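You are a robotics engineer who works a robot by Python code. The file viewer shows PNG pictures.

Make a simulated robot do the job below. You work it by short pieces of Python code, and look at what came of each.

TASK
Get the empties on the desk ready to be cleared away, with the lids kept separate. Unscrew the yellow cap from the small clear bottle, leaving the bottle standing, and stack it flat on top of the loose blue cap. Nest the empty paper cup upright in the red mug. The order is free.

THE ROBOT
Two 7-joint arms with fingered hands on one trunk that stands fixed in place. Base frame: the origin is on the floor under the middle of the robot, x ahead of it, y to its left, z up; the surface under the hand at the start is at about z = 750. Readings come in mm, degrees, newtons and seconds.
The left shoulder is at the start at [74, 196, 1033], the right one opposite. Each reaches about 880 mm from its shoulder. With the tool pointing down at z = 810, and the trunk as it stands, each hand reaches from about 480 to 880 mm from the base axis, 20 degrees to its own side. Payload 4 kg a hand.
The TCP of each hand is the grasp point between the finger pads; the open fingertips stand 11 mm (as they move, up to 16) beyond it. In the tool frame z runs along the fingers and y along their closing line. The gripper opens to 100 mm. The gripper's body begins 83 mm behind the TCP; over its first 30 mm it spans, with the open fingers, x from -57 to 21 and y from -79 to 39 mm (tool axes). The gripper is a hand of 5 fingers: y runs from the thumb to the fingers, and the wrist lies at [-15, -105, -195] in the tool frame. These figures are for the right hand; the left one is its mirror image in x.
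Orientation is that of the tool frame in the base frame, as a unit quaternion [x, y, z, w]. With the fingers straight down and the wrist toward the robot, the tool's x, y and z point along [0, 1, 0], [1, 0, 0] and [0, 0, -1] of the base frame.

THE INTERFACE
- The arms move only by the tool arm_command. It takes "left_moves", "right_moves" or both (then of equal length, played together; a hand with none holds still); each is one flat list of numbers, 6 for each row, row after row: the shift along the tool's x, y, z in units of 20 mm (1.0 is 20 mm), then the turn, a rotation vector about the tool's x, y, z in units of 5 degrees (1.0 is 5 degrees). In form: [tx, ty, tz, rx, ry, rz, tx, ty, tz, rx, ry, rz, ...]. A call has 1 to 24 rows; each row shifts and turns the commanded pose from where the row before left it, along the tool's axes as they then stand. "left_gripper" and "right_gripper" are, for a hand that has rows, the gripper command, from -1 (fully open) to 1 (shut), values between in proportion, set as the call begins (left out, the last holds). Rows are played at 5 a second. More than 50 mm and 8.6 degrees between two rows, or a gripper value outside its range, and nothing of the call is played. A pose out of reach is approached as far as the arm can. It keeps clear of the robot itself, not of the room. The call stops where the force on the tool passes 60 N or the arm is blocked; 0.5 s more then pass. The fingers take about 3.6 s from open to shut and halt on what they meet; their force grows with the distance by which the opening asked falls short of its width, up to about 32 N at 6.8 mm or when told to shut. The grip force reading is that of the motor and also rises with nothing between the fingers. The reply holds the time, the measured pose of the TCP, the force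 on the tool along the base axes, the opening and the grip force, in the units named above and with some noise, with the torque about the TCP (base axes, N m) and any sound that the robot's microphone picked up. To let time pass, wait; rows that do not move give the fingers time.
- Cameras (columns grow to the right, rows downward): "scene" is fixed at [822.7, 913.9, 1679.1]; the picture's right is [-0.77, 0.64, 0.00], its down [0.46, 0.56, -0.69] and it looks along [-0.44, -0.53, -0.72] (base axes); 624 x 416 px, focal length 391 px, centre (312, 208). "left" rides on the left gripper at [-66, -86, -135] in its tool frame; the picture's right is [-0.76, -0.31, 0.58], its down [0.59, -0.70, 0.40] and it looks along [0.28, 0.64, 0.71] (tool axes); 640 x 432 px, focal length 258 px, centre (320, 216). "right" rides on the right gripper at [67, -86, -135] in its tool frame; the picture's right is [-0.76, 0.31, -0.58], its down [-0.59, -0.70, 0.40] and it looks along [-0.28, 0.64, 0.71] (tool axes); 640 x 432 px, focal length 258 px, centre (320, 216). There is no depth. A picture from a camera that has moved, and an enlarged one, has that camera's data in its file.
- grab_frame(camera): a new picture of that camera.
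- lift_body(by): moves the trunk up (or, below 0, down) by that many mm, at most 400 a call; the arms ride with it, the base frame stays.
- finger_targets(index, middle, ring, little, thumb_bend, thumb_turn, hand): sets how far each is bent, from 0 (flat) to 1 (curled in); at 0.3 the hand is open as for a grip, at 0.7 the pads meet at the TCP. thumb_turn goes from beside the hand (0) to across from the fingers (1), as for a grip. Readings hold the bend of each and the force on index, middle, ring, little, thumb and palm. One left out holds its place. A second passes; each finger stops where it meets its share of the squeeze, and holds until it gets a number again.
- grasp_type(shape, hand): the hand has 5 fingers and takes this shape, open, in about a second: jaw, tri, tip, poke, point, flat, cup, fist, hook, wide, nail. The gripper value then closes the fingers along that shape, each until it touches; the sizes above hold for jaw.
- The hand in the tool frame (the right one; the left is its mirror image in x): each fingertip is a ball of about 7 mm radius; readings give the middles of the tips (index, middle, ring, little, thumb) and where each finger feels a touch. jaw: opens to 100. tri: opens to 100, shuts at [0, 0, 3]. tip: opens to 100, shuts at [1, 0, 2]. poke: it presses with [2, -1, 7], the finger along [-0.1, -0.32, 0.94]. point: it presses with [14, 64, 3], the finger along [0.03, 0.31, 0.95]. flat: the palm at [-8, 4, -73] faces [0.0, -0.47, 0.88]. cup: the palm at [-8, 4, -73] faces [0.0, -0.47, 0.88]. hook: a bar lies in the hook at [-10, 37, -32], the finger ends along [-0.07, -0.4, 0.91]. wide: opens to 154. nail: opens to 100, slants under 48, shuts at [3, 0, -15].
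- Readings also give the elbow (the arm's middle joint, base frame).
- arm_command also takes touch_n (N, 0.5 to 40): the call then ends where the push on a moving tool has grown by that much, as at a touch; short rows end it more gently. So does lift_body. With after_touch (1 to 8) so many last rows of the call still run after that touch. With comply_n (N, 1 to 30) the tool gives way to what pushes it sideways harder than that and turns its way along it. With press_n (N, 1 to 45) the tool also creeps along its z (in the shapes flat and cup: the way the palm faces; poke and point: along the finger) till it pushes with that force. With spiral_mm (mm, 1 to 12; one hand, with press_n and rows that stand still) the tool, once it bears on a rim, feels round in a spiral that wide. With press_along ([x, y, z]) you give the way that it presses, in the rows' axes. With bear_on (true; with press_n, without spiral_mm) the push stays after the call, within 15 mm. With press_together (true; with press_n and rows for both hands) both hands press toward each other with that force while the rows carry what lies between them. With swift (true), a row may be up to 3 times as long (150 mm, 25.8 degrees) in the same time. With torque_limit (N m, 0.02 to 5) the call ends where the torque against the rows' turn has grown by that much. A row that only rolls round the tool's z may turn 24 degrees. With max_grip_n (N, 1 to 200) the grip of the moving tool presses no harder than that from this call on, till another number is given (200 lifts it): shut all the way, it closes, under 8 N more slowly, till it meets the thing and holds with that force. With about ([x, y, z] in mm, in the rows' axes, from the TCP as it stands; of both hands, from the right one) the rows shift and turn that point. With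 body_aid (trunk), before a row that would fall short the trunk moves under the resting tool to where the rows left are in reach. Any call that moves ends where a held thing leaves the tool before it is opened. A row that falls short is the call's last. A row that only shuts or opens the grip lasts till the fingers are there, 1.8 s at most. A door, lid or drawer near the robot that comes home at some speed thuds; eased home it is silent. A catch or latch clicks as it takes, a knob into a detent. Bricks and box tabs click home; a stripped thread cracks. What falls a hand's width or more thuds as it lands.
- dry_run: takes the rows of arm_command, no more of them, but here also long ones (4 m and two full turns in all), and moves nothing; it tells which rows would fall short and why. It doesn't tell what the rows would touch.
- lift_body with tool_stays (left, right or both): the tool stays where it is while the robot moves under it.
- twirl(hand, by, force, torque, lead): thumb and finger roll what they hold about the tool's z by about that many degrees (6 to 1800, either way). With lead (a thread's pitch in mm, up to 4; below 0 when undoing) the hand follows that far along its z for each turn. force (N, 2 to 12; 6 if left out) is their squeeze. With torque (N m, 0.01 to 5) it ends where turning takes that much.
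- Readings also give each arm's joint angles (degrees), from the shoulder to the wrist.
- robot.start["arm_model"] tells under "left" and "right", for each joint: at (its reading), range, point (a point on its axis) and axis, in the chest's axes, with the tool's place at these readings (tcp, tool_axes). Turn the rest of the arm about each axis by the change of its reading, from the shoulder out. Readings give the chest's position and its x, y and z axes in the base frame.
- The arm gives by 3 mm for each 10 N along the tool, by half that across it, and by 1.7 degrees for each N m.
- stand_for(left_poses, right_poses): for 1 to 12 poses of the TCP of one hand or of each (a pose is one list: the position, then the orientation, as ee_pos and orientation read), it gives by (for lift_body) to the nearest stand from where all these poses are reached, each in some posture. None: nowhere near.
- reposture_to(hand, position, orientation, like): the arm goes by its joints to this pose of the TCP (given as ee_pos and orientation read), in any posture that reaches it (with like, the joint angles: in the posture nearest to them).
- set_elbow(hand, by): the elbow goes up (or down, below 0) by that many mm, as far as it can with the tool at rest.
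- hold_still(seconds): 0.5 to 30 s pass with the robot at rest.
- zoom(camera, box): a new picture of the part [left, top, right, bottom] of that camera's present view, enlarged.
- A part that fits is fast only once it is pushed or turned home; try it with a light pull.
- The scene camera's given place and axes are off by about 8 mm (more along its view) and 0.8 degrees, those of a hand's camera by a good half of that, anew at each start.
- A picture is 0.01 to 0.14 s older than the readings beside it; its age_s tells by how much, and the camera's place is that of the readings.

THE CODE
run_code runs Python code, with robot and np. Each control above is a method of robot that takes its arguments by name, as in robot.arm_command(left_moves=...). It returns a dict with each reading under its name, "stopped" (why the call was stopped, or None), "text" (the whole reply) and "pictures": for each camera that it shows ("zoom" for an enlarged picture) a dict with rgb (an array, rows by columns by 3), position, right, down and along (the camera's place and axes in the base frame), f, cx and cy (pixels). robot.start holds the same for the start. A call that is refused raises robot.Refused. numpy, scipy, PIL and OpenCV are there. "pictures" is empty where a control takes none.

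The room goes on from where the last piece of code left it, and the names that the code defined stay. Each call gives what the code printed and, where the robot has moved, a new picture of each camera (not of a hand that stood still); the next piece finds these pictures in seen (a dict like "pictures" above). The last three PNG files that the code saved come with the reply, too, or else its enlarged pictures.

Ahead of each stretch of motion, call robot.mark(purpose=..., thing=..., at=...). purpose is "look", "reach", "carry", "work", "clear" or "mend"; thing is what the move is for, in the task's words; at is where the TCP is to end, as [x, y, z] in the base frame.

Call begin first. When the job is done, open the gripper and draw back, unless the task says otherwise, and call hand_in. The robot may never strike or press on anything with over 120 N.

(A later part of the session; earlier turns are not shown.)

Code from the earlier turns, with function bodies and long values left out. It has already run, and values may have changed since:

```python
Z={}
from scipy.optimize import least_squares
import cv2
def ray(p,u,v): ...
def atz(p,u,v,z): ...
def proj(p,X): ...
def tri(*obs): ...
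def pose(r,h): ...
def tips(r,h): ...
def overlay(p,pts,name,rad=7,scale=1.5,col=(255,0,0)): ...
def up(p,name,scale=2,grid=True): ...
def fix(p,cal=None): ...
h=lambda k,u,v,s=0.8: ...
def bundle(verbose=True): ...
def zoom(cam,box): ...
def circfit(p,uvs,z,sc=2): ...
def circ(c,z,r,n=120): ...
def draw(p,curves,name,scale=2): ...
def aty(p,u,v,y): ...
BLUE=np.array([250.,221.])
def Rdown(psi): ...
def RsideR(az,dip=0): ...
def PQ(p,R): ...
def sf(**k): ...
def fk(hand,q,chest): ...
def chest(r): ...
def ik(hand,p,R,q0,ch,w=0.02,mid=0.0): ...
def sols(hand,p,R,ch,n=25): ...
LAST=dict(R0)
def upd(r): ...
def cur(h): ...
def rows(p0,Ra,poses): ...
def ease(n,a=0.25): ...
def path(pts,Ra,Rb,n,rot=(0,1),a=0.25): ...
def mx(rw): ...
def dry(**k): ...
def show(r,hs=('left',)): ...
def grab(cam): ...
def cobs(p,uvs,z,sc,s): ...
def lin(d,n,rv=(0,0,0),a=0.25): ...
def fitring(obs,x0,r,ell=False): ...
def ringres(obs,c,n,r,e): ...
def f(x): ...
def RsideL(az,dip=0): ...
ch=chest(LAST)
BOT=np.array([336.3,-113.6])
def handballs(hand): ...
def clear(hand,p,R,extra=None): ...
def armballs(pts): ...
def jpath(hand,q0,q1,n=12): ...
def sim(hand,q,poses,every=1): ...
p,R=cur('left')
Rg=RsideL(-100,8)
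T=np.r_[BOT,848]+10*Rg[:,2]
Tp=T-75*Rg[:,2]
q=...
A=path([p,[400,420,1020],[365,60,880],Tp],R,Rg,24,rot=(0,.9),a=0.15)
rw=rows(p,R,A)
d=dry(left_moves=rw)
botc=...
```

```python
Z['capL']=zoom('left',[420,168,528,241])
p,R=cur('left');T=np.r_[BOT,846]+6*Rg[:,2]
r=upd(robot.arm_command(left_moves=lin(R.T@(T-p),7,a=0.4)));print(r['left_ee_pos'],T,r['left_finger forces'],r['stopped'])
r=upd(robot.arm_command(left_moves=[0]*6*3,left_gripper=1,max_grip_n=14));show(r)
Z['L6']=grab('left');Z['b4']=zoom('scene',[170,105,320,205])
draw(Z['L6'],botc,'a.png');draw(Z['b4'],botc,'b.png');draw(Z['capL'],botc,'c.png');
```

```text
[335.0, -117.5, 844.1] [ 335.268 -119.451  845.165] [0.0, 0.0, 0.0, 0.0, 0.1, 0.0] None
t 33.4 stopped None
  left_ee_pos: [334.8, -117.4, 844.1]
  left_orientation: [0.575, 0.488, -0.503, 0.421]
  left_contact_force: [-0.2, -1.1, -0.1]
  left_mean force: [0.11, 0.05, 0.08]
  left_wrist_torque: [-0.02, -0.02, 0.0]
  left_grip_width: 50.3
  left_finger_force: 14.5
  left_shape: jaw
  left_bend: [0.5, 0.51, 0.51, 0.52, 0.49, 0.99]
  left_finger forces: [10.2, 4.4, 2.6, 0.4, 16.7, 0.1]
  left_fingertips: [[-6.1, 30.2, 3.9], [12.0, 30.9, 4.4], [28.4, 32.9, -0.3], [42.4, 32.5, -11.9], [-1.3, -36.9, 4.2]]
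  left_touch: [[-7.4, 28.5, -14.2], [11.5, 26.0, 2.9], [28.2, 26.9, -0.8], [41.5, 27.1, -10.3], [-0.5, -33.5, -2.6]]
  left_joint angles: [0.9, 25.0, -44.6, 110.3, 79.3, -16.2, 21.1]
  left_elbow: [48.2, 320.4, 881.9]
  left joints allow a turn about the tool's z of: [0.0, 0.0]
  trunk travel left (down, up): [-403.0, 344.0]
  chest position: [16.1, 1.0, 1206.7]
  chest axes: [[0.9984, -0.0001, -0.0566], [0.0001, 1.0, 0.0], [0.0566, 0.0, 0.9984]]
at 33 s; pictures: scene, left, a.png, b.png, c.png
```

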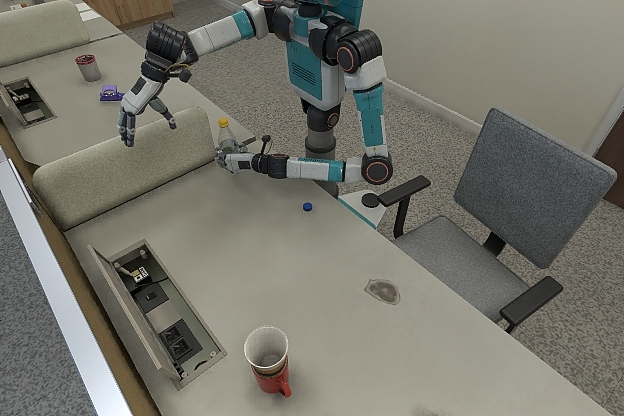

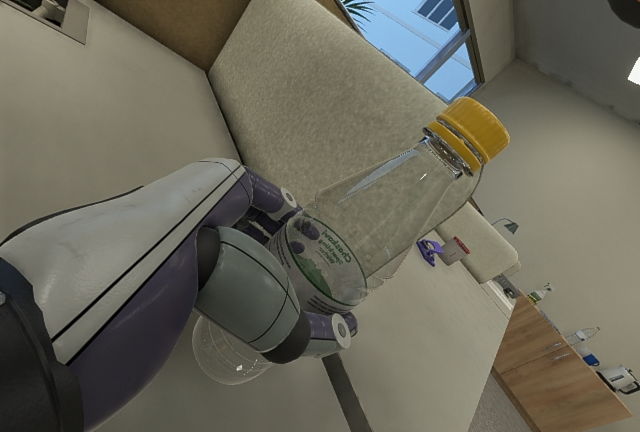

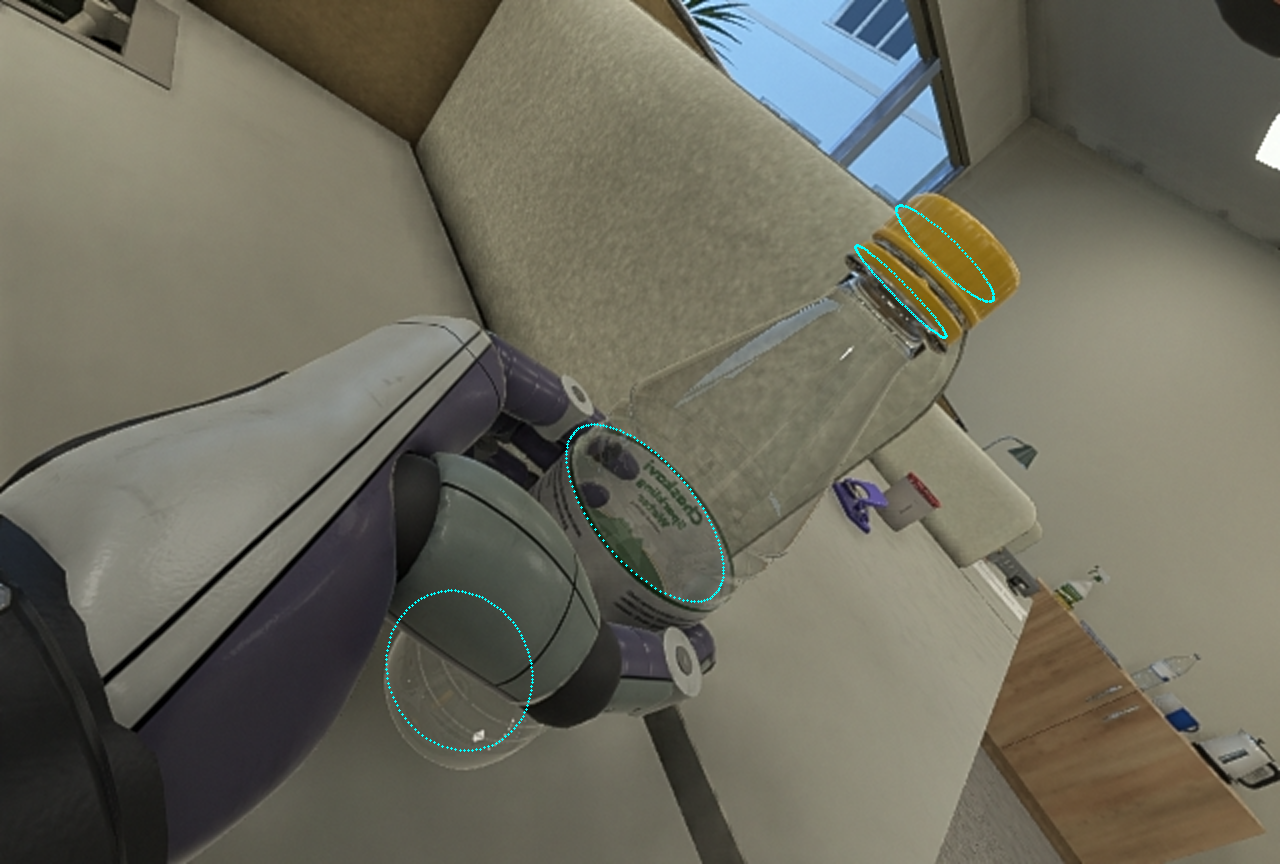

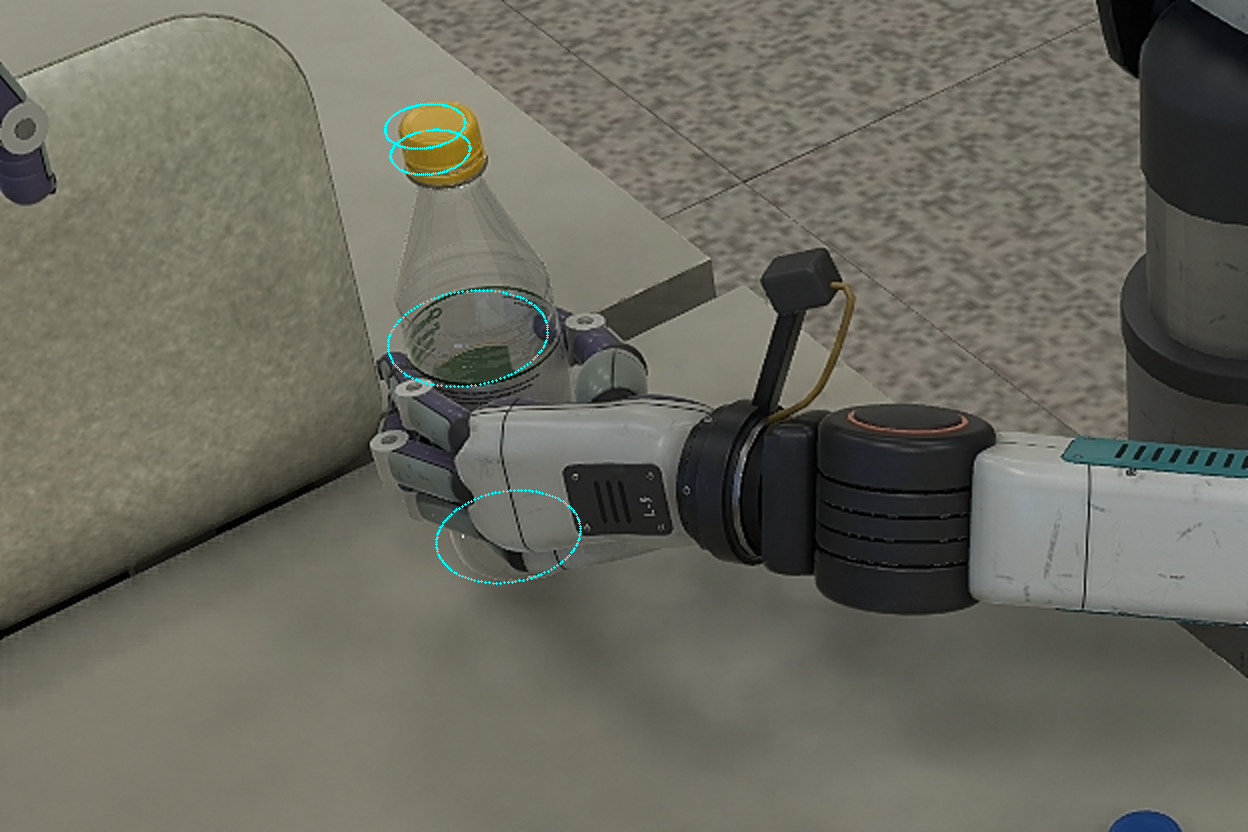

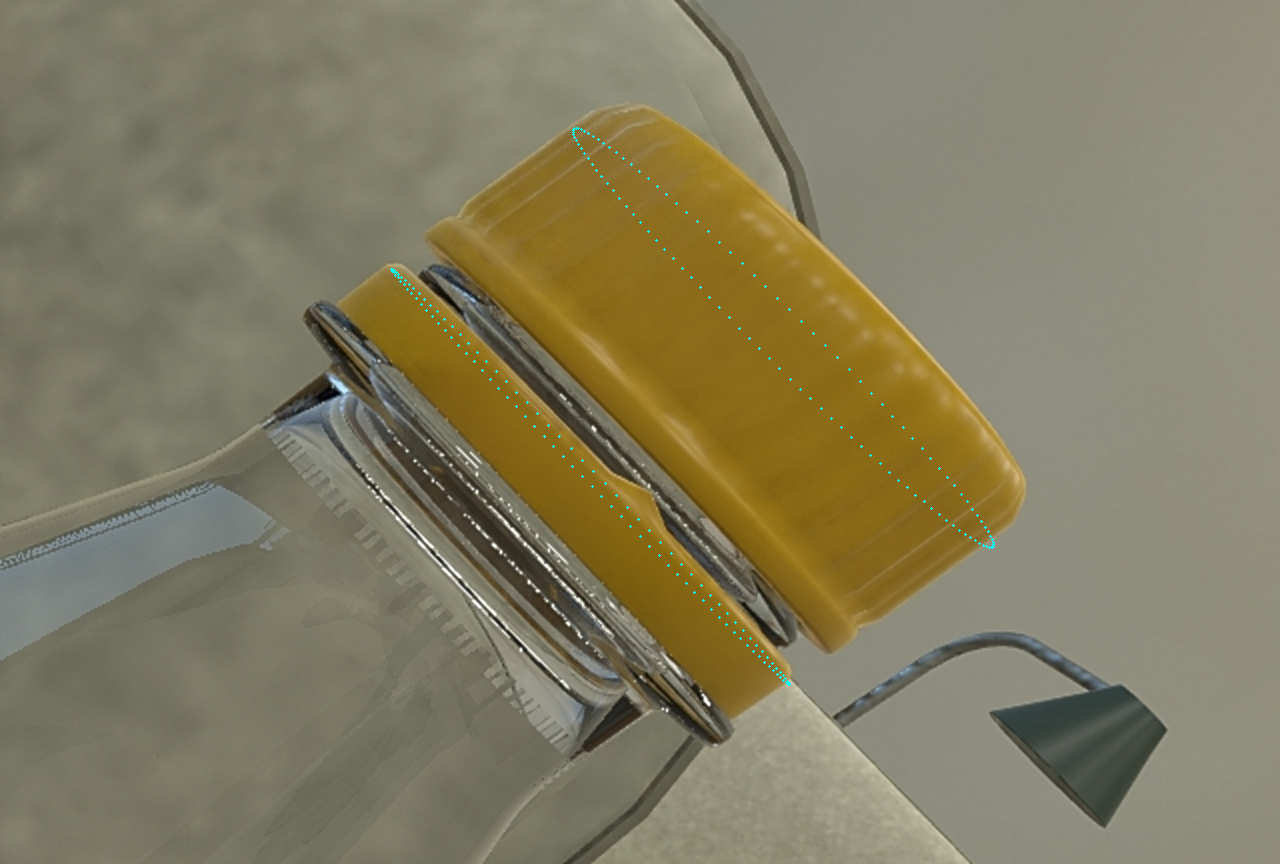

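```python
def mask(p,col):
    hsv=cv2.cvtColor(np.ascontiguousarray(p['rgb']),cv2.COLOR_RGB2HSV)
    m=cv2.inRange(hsv,(14,150,50),(30,255,255)) if col=='y' else cv2.inRange(hsv,(100,95,15),(125,255,255))
    m=cv2.morphologyEx(m,cv2.MORPH_OPEN,np.ones((3,3),np.uint8))
    n,l,st,_=cv2.connectedComponentsWithStats(m);big=st[1:,4].max()
    return np.isin(l,[i for i in range(1,n) if st[i,4]>0.06*big])
TH=np.linspace(0,2*np.pi,36,endpoint=False);DIR=np.c_[np.cos(TH),np.sin(TH)]
def supp(m):
    v,u=np.nonzero(m);return (np.c_[u+.5,v+.5]@DIR.T).max(0)+.5
def capmodel(c,ztop,hh,r=15.6): return np.r_[circ(c,ztop,r-1.6,48),circ(c,ztop-1.4,r-.2,48),circ(c,ztop-min(hh,12.8),r,48),circ(c,ztop-hh,r-(.4 if hh>14 else 0),48)]
def capfit(ps,col,x0,hh=None,r=None):
    O=[(fix(p),supp(mask(p,col))) for p in ps]
    def f(x):
        M=capmodel(x[:2],x[2],x[3],x[4]);out=[]
        for q,s_ in O:
            k=((x[:3]-q['position'])@q['along'])/q['f']*(0.4 if q['cam']=='scene' else 1)
            out+=list(((proj(q,M)@DIR.T).max(0)-s_)*k)
        return np.r_[out,(x[3]-hh)*30 if hh else 0,(x[4]-r)*30 if r else 0]
    s=least_squares(f,x0,loss='soft_l1',f_scale=.5);return s.x,np.abs(s.fun).max().round(2)
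print('before',capfit([Z['capL'],Z['b2']],'y',[*BOT,966,19.5,15.6]),capfit([Z['capL']],'y',[*BOT,966,19.5,15.6],r=15.6))
Z['capL2']=zoom('left',[390,85,550,193]);Z['b5']=zoom('scene',[180,112,276,176])
print('now',capfit([Z['capL2'],Z['b5']],'y',[*BOT,966,19.5,15.6]),capfit([Z['capL2']],'y',[*BOT,966,19.5,15.6],r=15.6))
print('blue',capfit([Z['blue'],Z['blueL']],'b',[*BLUE,763,13,15.6]))
print('base now',circfit(Z['L6'],[(388,690),(400,735),(430,762),(470,770),(510,755)],752))
```

```text
before (array([ 336.169, -112.091,  965.722,   18.336,   15.433]), np.float64(0.96)) (array([ 336.764, -114.718,  966.003,   18.514,   15.6  ]), np.float64(0.87))
now (array([ 332.293, -108.269,  966.965,   17.687,   15.398]), np.float64(1.59)) (array([ 333.285, -110.662,  967.633,   17.95 ,   15.6  ]), np.float64(1.42))
blue (array([250.224, 219.563, 762.709,  12.339,  14.909]), np.float64(0.82))
base now (array([ 329.273, -112.031,   30.829]), 0.57)
at 33 s; pictures: 128_zoom.png, 129_zoom.png
```

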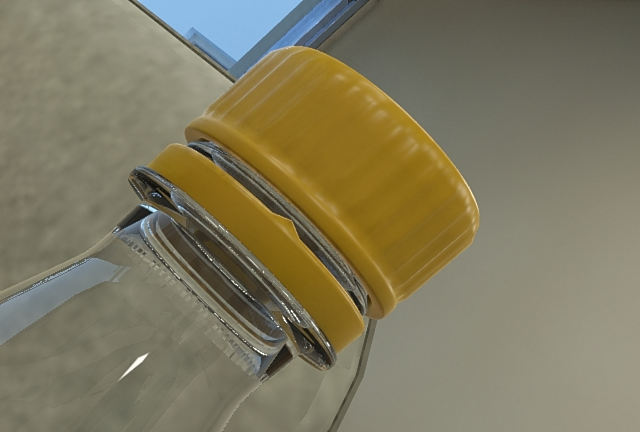

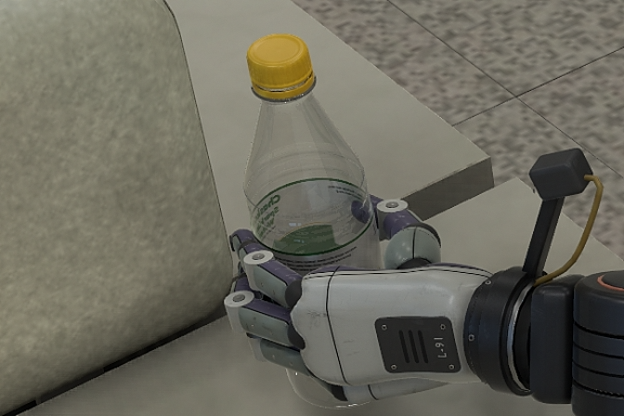

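```python
CAP=np.array([332.3,-109.5]);ch=chest(LAST);Rk=Rdown(85)
q,e=ik('right',np.r_[CAP,1002],Rk,[118,60,-116,135,100,-45,-25],ch,0.002,0);print(q.round(),e)
jpath('right',LAST['right_joint angles'],q,6)
robot.mark(purpose='reach',thing='yellow cap',at=[*map(float,CAP),963])
r=upd(robot.grasp_type(shape='tip',hand='right'));print(r['right_fingertips'])
r=upd(robot.reposture_to(hand='right',position=[*map(float,CAP),1002.],orientation=PQ([0,0,0],Rk)[3:],like=[float(v) for v in q]));show(r,('left','right'))
Z['R1']=grab('right');Z['b6']=zoom('scene',[150,60,330,180])
capc=[circ(CAP,966.5,14),circ(CAP,953.7,15.6)]
draw(Z['R1'],capc+[tips(r,'right')],'a.png');draw(Z['b6'],capc+[tips(r,'right')],'b.png');
```

```text
[ 116.   65. -117.  136.  106.  -44.  -23.] 1.0248440810283248e-05
0.0 [ 601.   47. 1117.] z [-0. -0. -1.] elb [ 377. -225. 1166.] wr [ 496.   31. 1312.] [173. 124. 355.]
0.17 [ 584.   22. 1110.] z [ 0.07 -0.15 -0.99] elb [ 370. -278. 1194.] wr [ 477.    1. 1303.] [215. 158. 348.]
0.33 [ 556.  -11. 1088.] z [ 0.11 -0.25 -0.96] elb [ 353. -329. 1219.] wr [ 460.  -37. 1286.] [204. 175. 325.]
0.5 [ 515.  -49. 1058.] z [ 0.13 -0.3  -0.95] elb [ 326. -378. 1241.] wr [ 440.  -82. 1265.] [157. 122. 289.]
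0.67 [ 461.  -84. 1030.] z [ 0.11 -0.27 -0.96] elb [ 289. -423. 1255.] wr [ 414. -130. 1242.] [110.  73. 258.]
0.83 [ 398. -106. 1009.] z [ 0.06 -0.17 -0.98] elb [ 246. -462. 1261.] wr [ 380. -177. 1219.] [ 67.  38. 239.]
1.0 [ 332. -109. 1002.] z [ 0. -0. -1.] elb [ 198. -495. 1258.] wr [ 338. -216. 1197.] [ 45.  29. 240.]
[[1.2, 54.6, -0.3], [-8.7, -8.0, -26.1], [-24.7, -16.0, -38.1], [-36.1, -13.2, -40.1], [-0.7, -58.2, 3.9]]
t 36.8 stopped None
  left_ee_pos: [334.8, -117.3, 844.2]
  left_orientation: [0.576, 0.488, -0.504, 0.421]
  left_contact_force: [0.4, -0.1, 0.4]
  left_wrist_torque: [-0.01, 0.0, -0.01]
  left_grip_width: 49.8
  left_finger_force: 14.4
  left_shape: jaw
  left_bend: [0.5, 0.51, 0.5, 0.52, 0.49, 1.0]
  left_finger forces: [10.0, 5.1, 2.3, 1.4, 18.1, 0.0]
  left_fingertips: [[-6.1, 30.2, 3.9], [10.4, 31.3, 4.2], [26.7, 32.4, 0.7], [43.4, 30.2, -11.2], [-1.3, -36.9, 4.2]]
  left_touch: [[-6.7, 28.7, -14.2], [11.0, 26.1, 2.3], [26.5, 27.2, 0.0], [43.2, 26.0, -9.9], [0.2, -34.2, -2.6]]
  left_joint angles: [1.1, 25.1, -44.7, 110.5, 78.6, -16.1, 21.9]
  left_elbow: [43.7, 322.7, 883.5]
  right_ee_pos: [331.8, -108.1, 1001.3]
  right_orientation: [0.044, 0.999, 0.0, 0.0]
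  right_contact_force: [-0.7, -0.2, -0.6]
  right_wrist_torque: [0.03, 0.03, 0.0]
  right_grip_width: 99.7
  right_finger_force: 0.1
  right_shape: tip
  right_bend: [0.3, 0.91, 0.94, 0.95, 0.29, 0.98]
  right_finger forces: [0.0, 0.0, 0.1, 0.0, 0.0, 0.0]
  right_fingertips: [[1.2, 54.6, -0.5], [-9.4, -11.8, -31.7], [-23.4, -17.5, -41.4], [-33.1, -16.8, -48.5], [-0.7, -58.2, 3.9]]
  right_joint angles: [111.7, 65.7, -112.1, 136.7, 104.2, -45.7, -21.6]
  right_elbow: [199.4, -495.7, 1246.4]
  trunk travel left (down, up): [-403.0, 344.0]
  chest position: [17.2, 0.4, 1203.9]
  chest axes: [[0.9984, 0.0, -0.0572], [0.0, 1.0, -0.0001], [0.0572, 0.0001, 0.9984]]
at 37 s; pictures: scene, right, a.png, b.png
```

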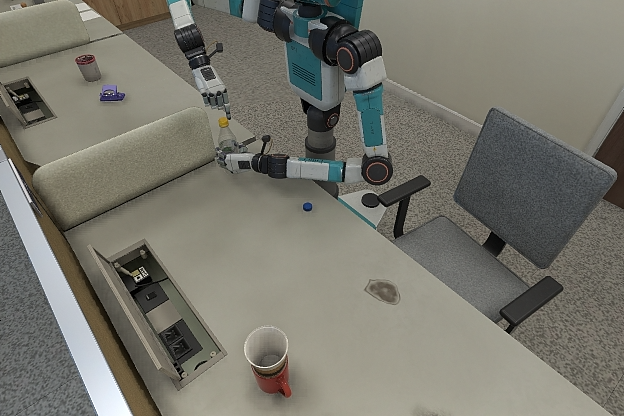

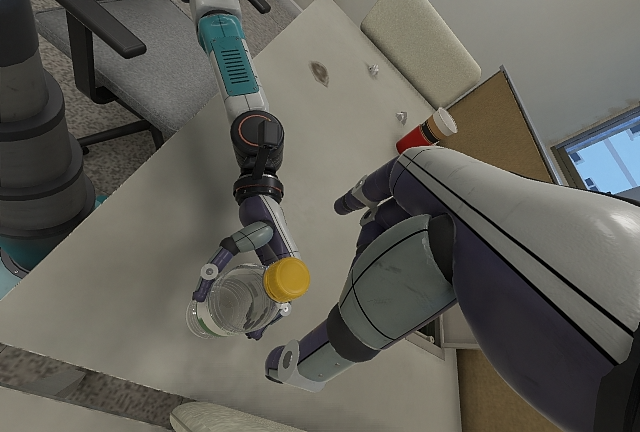

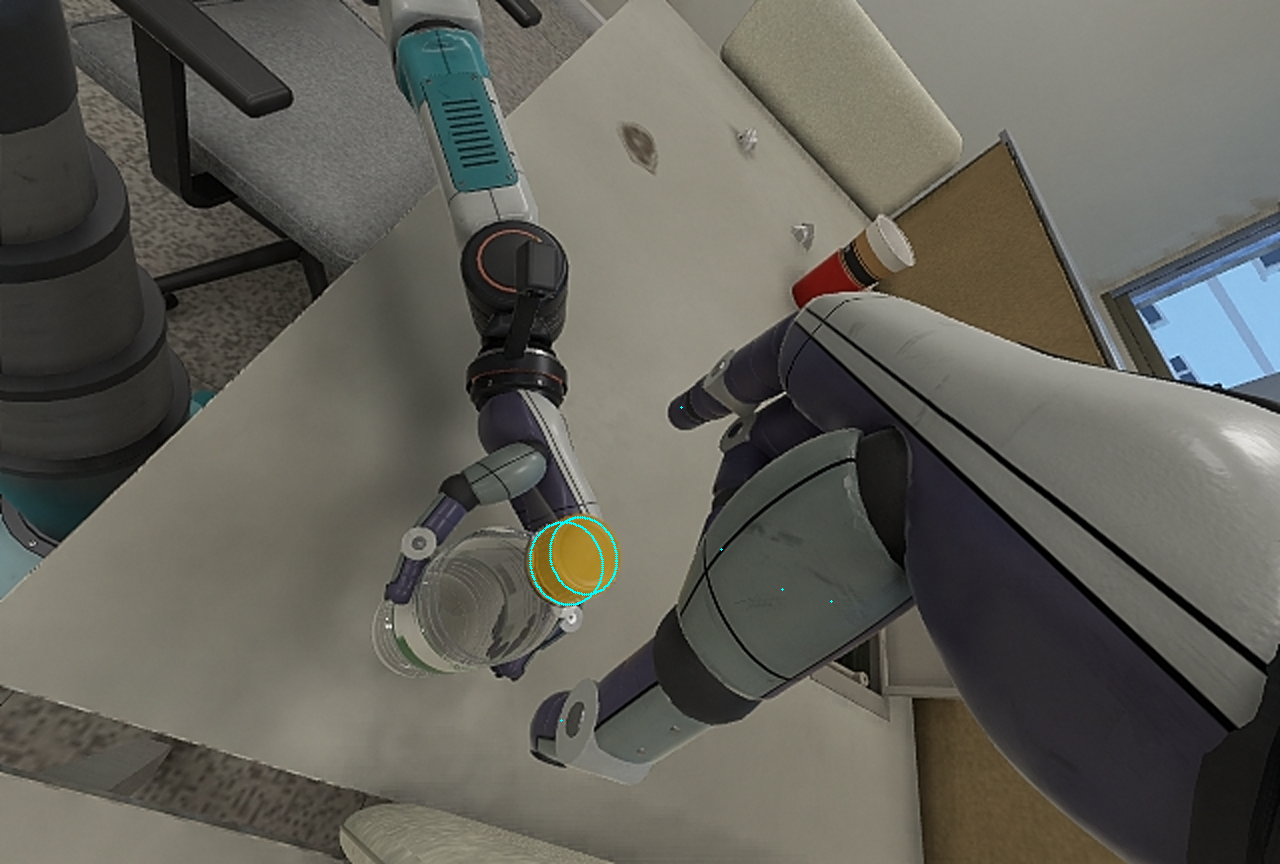

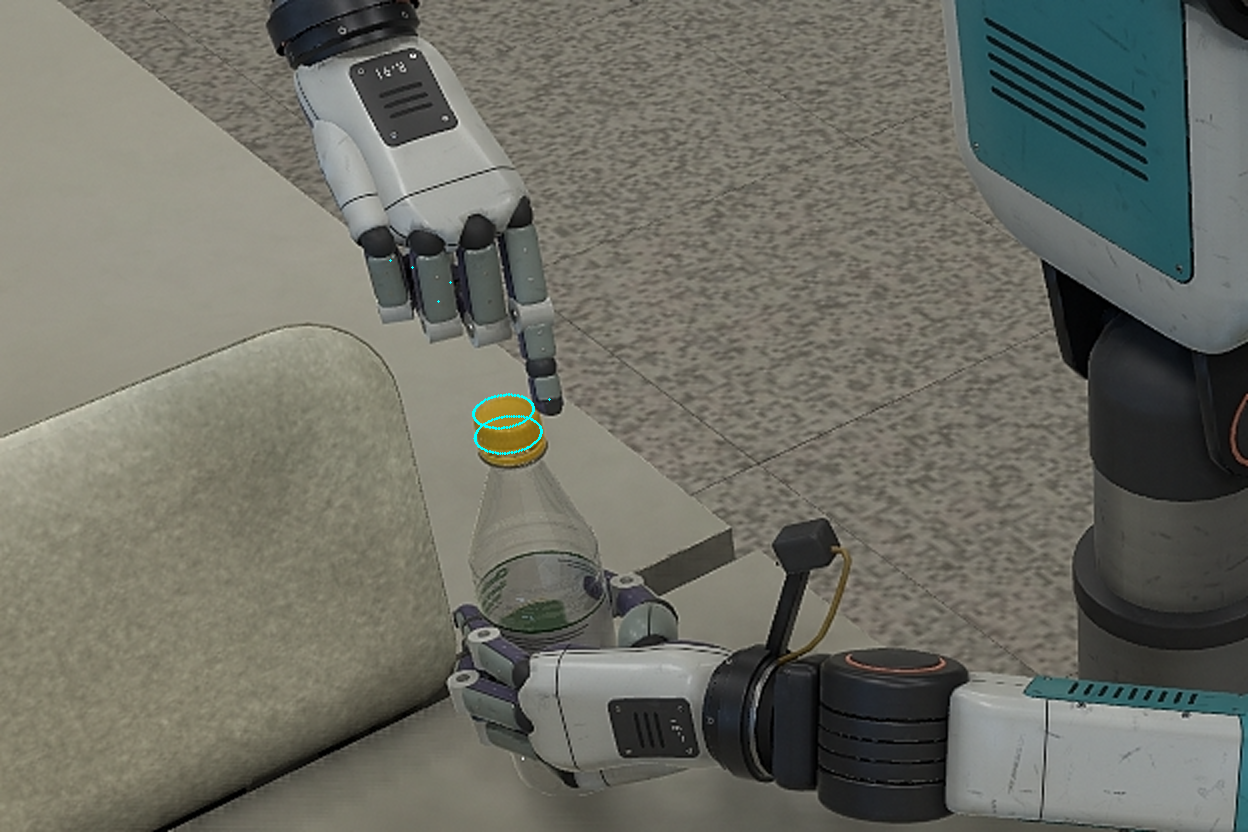

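```python
Z['capR']=zoom('right',[233,244,341,317]);Z['b7']=zoom('scene',[180,100,276,164]);Z['capL3']=zoom('left',[390,85,550,193])
cR=capfit([Z['capR'],Z['capL3']],'y',[*CAP,966,18.4,15.5],hh=18.4);print(cR,capfit([Z['capR']],'y',[*CAP,966,18.4,15.5],hh=18.4,r=15.5))
p,R=cur('right')
tgt=np.r_[cR[0][:2],964.5]-0.3*Rk[:,0]
assert np.linalg.norm(tgt[:2]-CAP)<3
r=upd(robot.arm_command(right_moves=lin(R.T@(tgt-p),9,a=.4),right_gripper=0.1));show(r,('right',));print(tgt)
Z['capR2']=zoom('right',[240,215,420,336]);Z['capL4']=zoom('left',[380,0,640,176])
draw(Z['capR2'],capc+[tips(r,'right')],'a.png');draw(Z['capL4'],capc+[tips(r,'right')],'b.png');
```

```text
(array([ 331.941, -109.339,  967.833,   18.399,   15.352]), np.float64(1.93)) (array([ 332.807, -108.578,  966.885,   18.4  ,   15.5  ]), np.float64(0.26))
t 39.1 stopped None
  right_ee_pos: [332.8, -111.2, 964.3]
  right_orientation: [0.045, 0.999, 0.0, -0.001]
  right_contact_force: [-0.5, -0.2, 0.6]
  right_wrist_torque: [-0.03, -0.04, -0.01]
  right_grip_width: 44.0
  right_finger_force: 0.1
  right_shape: tip
  right_bend: [0.51, 0.91, 0.94, 0.96, 0.53, 1.0]
  right_finger forces: [0.0, 0.0, 0.1, 0.0, 0.1, 0.0]
  right_fingertips: [[0.7, 30.2, 3.2], [-8.9, -10.4, -31.7], [-22.7, -16.6, -41.1], [-33.3, -17.0, -49.1], [-0.4, -31.5, 2.9]]
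  right_joint angles: [106.7, 65.2, -114.4, 135.9, 98.4, -42.3, -21.8]
  right_elbow: [201.2, -495.0, 1232.4]
  right joints allow a turn about the tool's z of: [20.0, -190.0]
  trunk travel left (down, up): [-403.0, 344.0]
  chest position: [17.1, 0.2, 1203.9]
  chest axes: [[0.9984, 0.0, -0.0571], [0.0, 1.0, 0.0001], [0.0571, -0.0001, 0.9984]]
[ 332.239 -109.365  964.5  ]
at 39 s; pictures: scene, right, a.png, b.png
```

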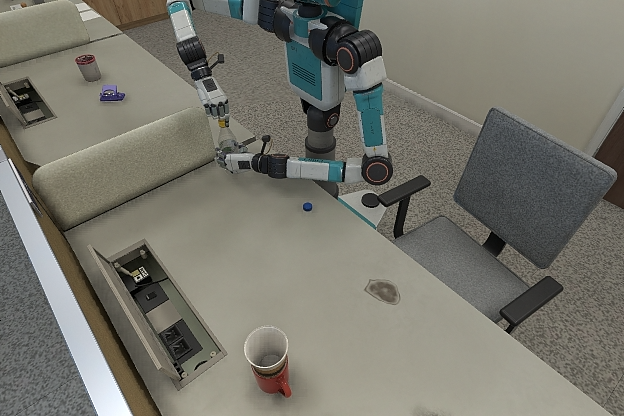

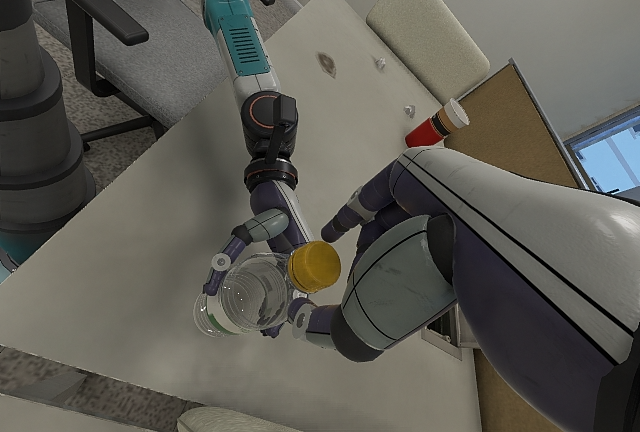

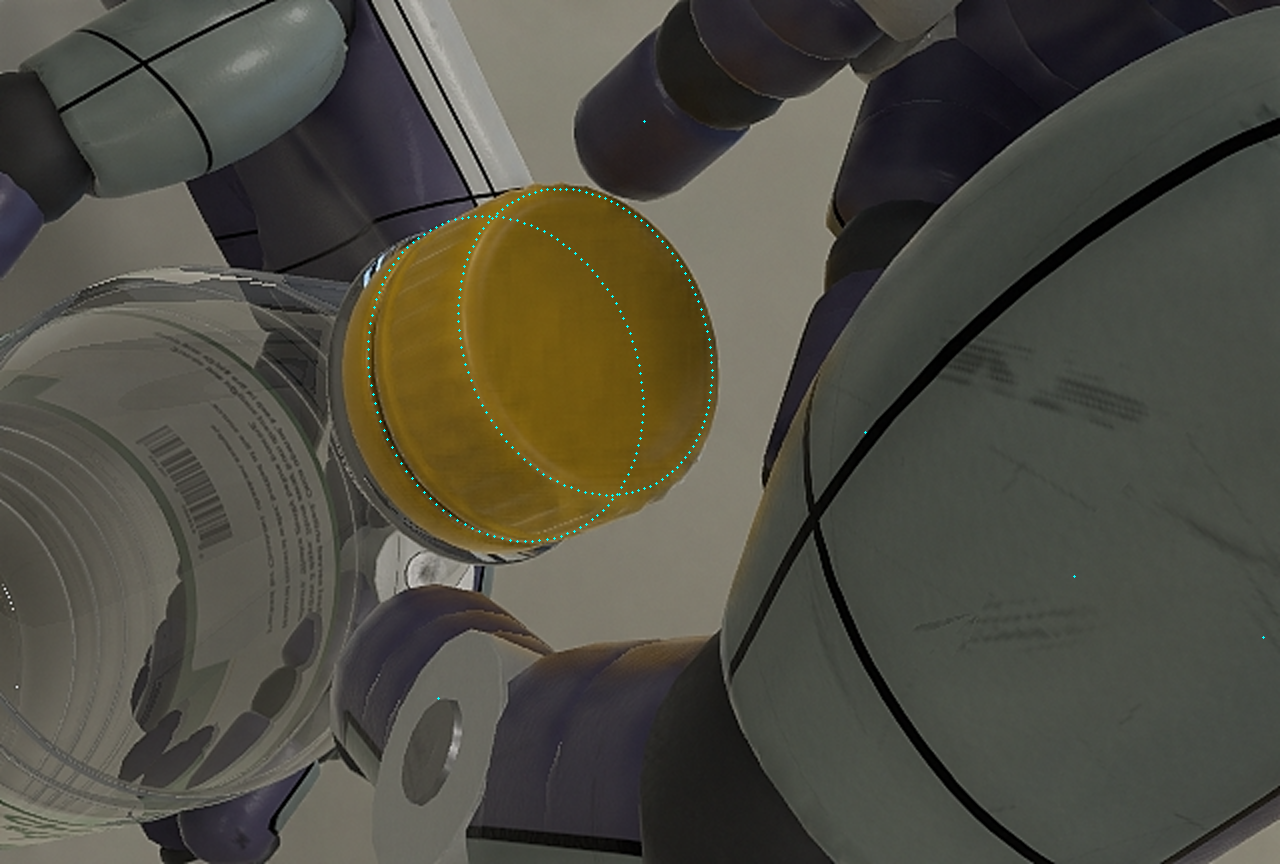

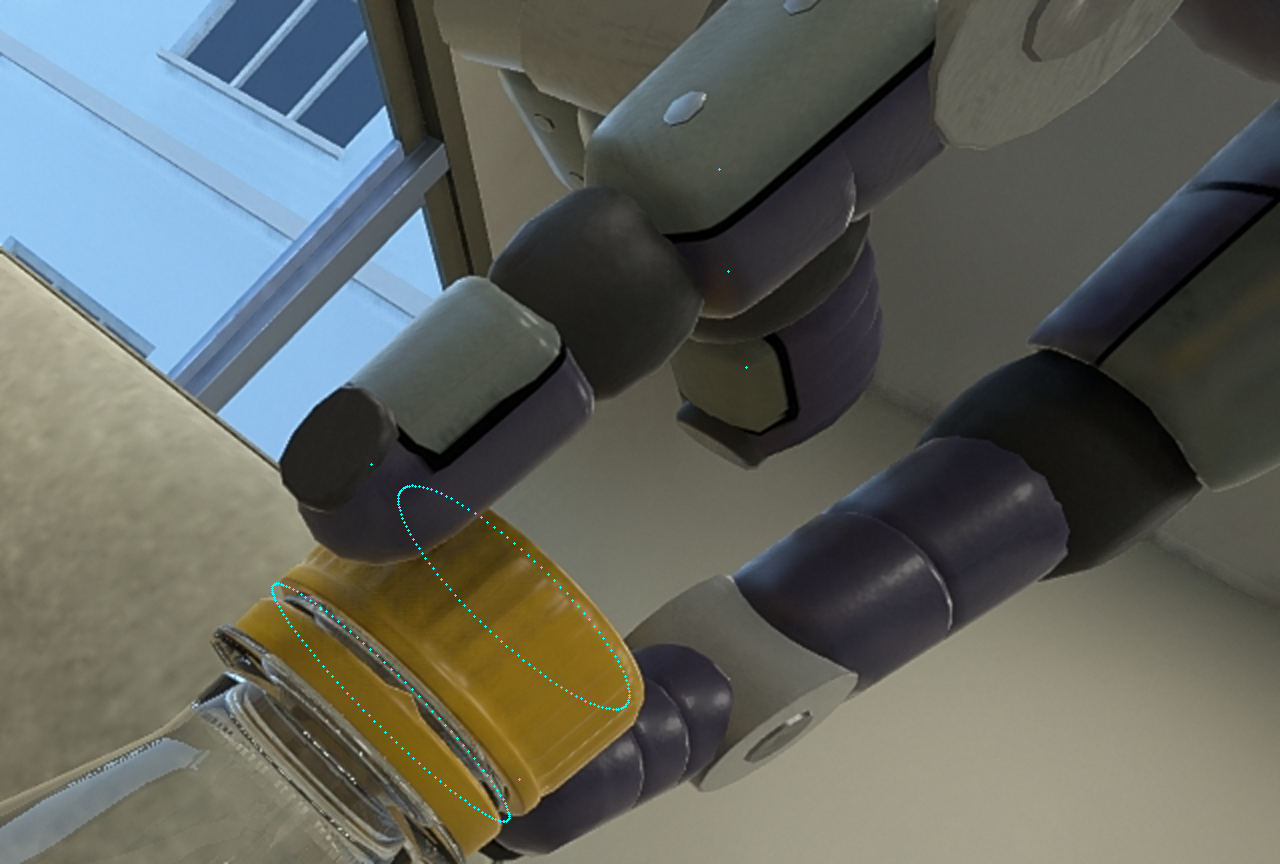

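```python
c=capfit([Z['capR2']],'y',[*CAP,966,18.4,15.5],hh=18.4,r=15.5)[0];p,R=cur('right');d=R.T@(c[:3]-p);print(c,d)
robot.mark(purpose='work',thing='yellow cap',at=[float(c[0]),float(c[1]),965])
r=upd(robot.arm_command(right_moves=lin([d[0]-0.2,d[1],0.3],2)+[0]*6*4,right_gripper=1,max_grip_n=25));show(r,('right',));print(r['left_contact_force'])
Z['capR3']=zoom('right',[190,205,400,347]);Z['capL5']=zoom('left',[380,0,640,176])
draw(Z['capR3'],capc+[tips(r,'right')],'a.png');draw(Z['capL5'],capc+[tips(r,'right')],'b.png');
```

```text
[ 332.31  -109.686  966.894   18.4     15.5  ] [ 0.629  1.463 -2.593]
t 42.3 stopped None
  right_ee_pos: [333.9, -109.3, 964.7]
  right_orientation: [0.044, 0.999, 0.0, -0.001]
  right_contact_force: [-0.2, 0.5, 0.1]
  right_mean force: [-0.54, -0.3, 0.13]
  right_wrist_torque: [0.01, -0.04, 0.03]
  right_grip_width: 26.6
  right_finger_force: 25.0
  right_shape: tip
  right_bend: [0.57, 1.0, 1.0, 1.0, 0.62, 1.0]
  right_finger forces: [23.4, 0.0, 0.0, 0.1, 23.9, 0.0]
  right_fingertips: [[0.3, 22.2, 3.7], [-8.2, -16.3, -48.5], [-22.4, -19.6, -53.7], [-31.8, -17.1, -62.1], [0.0, -17.6, 1.6]]
  right_touch: [[0.6, 18.9, 3.2], -, -, -, [0.3, -11.8, 2.3]]
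  right_joint angles: [106.6, 64.9, -114.3, 135.9, 98.3, -42.2, -21.6]
  right_elbow: [208.2, -491.9, 1228.8]
  right joints allow a turn about the tool's z of: [20.0, -190.0]
  trunk travel left (down, up): [-403.0, 344.0]
  chest position: [17.1, 0.2, 1203.9]
  chest axes: [[0.9984, 0.0, -0.0571], [0.0, 1.0, 0.0001], [0.0571, -0.0001, 0.9984]]
[0.3, 0.7, 0.6]
at 42 s; pictures: scene, right, a.png, b.png
```

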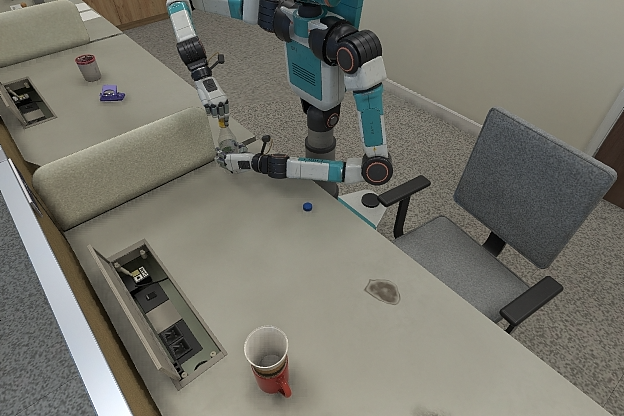

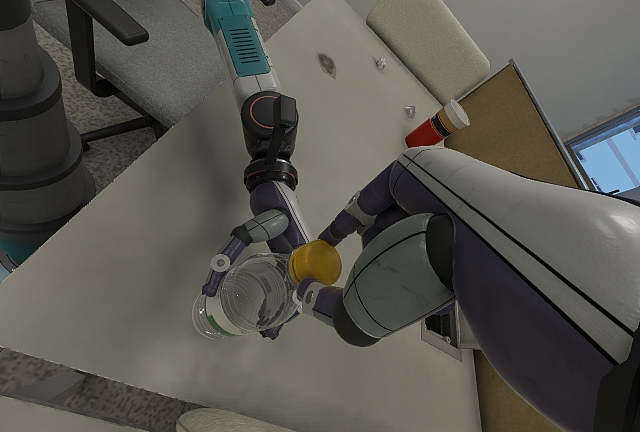

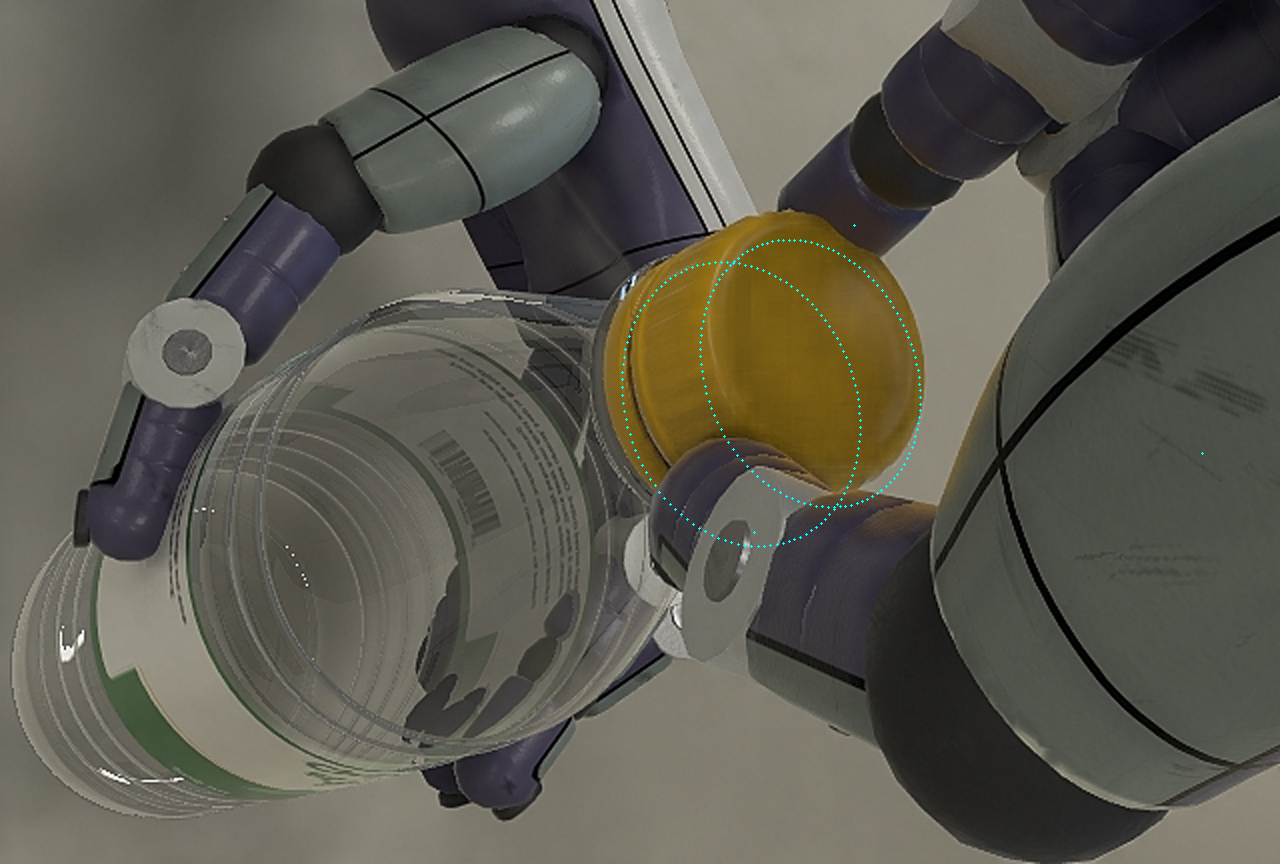

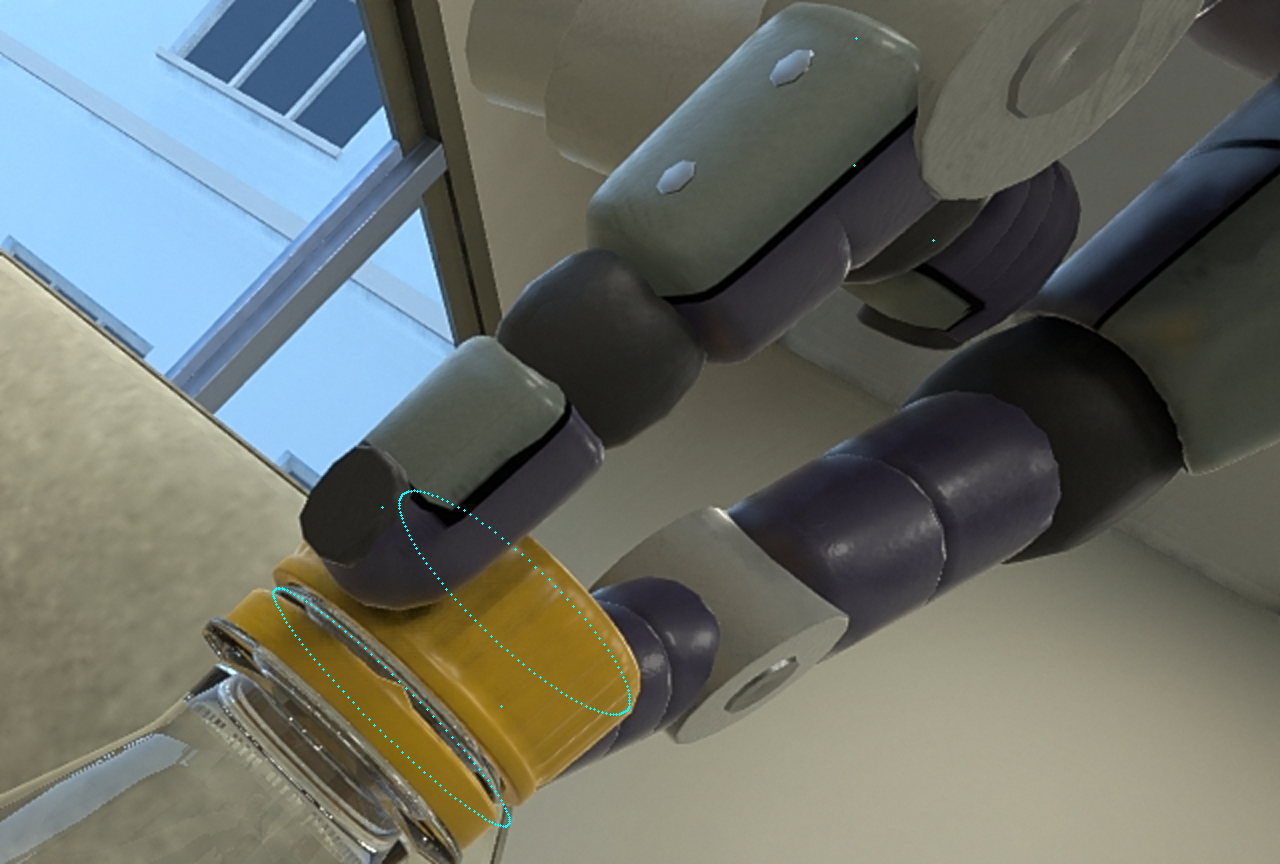

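```python
r=upd(robot.arm_command(right_moves=lin([0.8,-1.2,-0.35],10,rv=(0,0,-45),a=.35),about=[0.45,3.5,0],torque_limit=1.5));show(r,('right','left'))
Z['capR4']=zoom('right',[190,205,400,347]);Z['capL6']=zoom('left',[380,0,640,176])
draw(Z['capR4'],capc+[tips(r,'right')],'a.png');draw(Z['capL6'],capc+[tips(r,'right')],'b.png');
```

```text
t 44.8 stopped None
  left_ee_pos: [334.9, -117.2, 844.3]
  left_orientation: [0.576, 0.488, -0.504, 0.42]
  left_contact_force: [0.6, 0.2, 0.6]
  left_wrist_torque: [-0.05, 0.03, -0.07]
  left_grip_width: 50.4
  left_finger_force: 14.0
  left_shape: jaw
  left_bend: [0.5, 0.51, 0.5, 0.51, 0.49, 0.99]
  left_finger forces: [11.5, 5.3, 2.1, 0.0, 17.3, 0.1]
  left_fingertips: [[-5.5, 32.0, 3.9], [9.9, 31.3, 2.8], [27.9, 31.9, -0.2], [41.7, 33.1, -12.9], [-1.3, -36.9, 4.2]]
  left_touch: [[-7.2, 28.0, -13.5], [11.1, 26.2, 3.6], [28.4, 27.1, -0.9], -, [-1.7, -34.2, -2.6]]
  left_joint angles: [1.2, 25.2, -45.0, 110.1, 79.9, -15.8, 20.8]
  left_elbow: [45.7, 325.6, 887.3]
  right_ee_pos: [334.1, -108.7, 965.0]
  right_orientation: [-0.341, 0.94, 0.001, 0.001]
  right_contact_force: [-0.2, 0.4, -0.7]
  right_wrist_torque: [0.08, 0.1, -0.01]
  right_grip_width: 24.8
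  right_finger_force: 25.0
  right_shape: tip
  right_bend: [0.58, 1.0, 1.0, 1.0, 0.65, 1.0]
  right_finger forces: [23.3, 0.1, 0.0, 0.0, 22.8, 0.0]
  right_fingertips: [[2.7, 22.0, 3.6], [-8.2, -16.3, -48.5], [-23.3, -19.5, -55.1], [-32.2, -16.1, -63.1], [-6.1, -15.9, 2.4]]
  right_touch: [[2.5, 18.0, 2.9], -, -, -, [-3.6, -11.6, 0.9]]
  right_joint angles: [100.1, 53.5, -106.5, 120.8, 124.4, -64.6, -75.1]
  right_elbow: [264.3, -454.9, 1226.7]
  right joints allow a turn about the tool's z of: [60.0, -140.0]
  trunk travel left (down, up): [-403.0, 344.0]
  chest position: [16.6, 0.9, 1207.5]
  chest axes: [[0.9984, 0.0, -0.0562], [0.0, 1.0, -0.0001], [0.0562, 0.0001, 0.9984]]
at 45 s; pictures: scene, right, a.png, b.png
```

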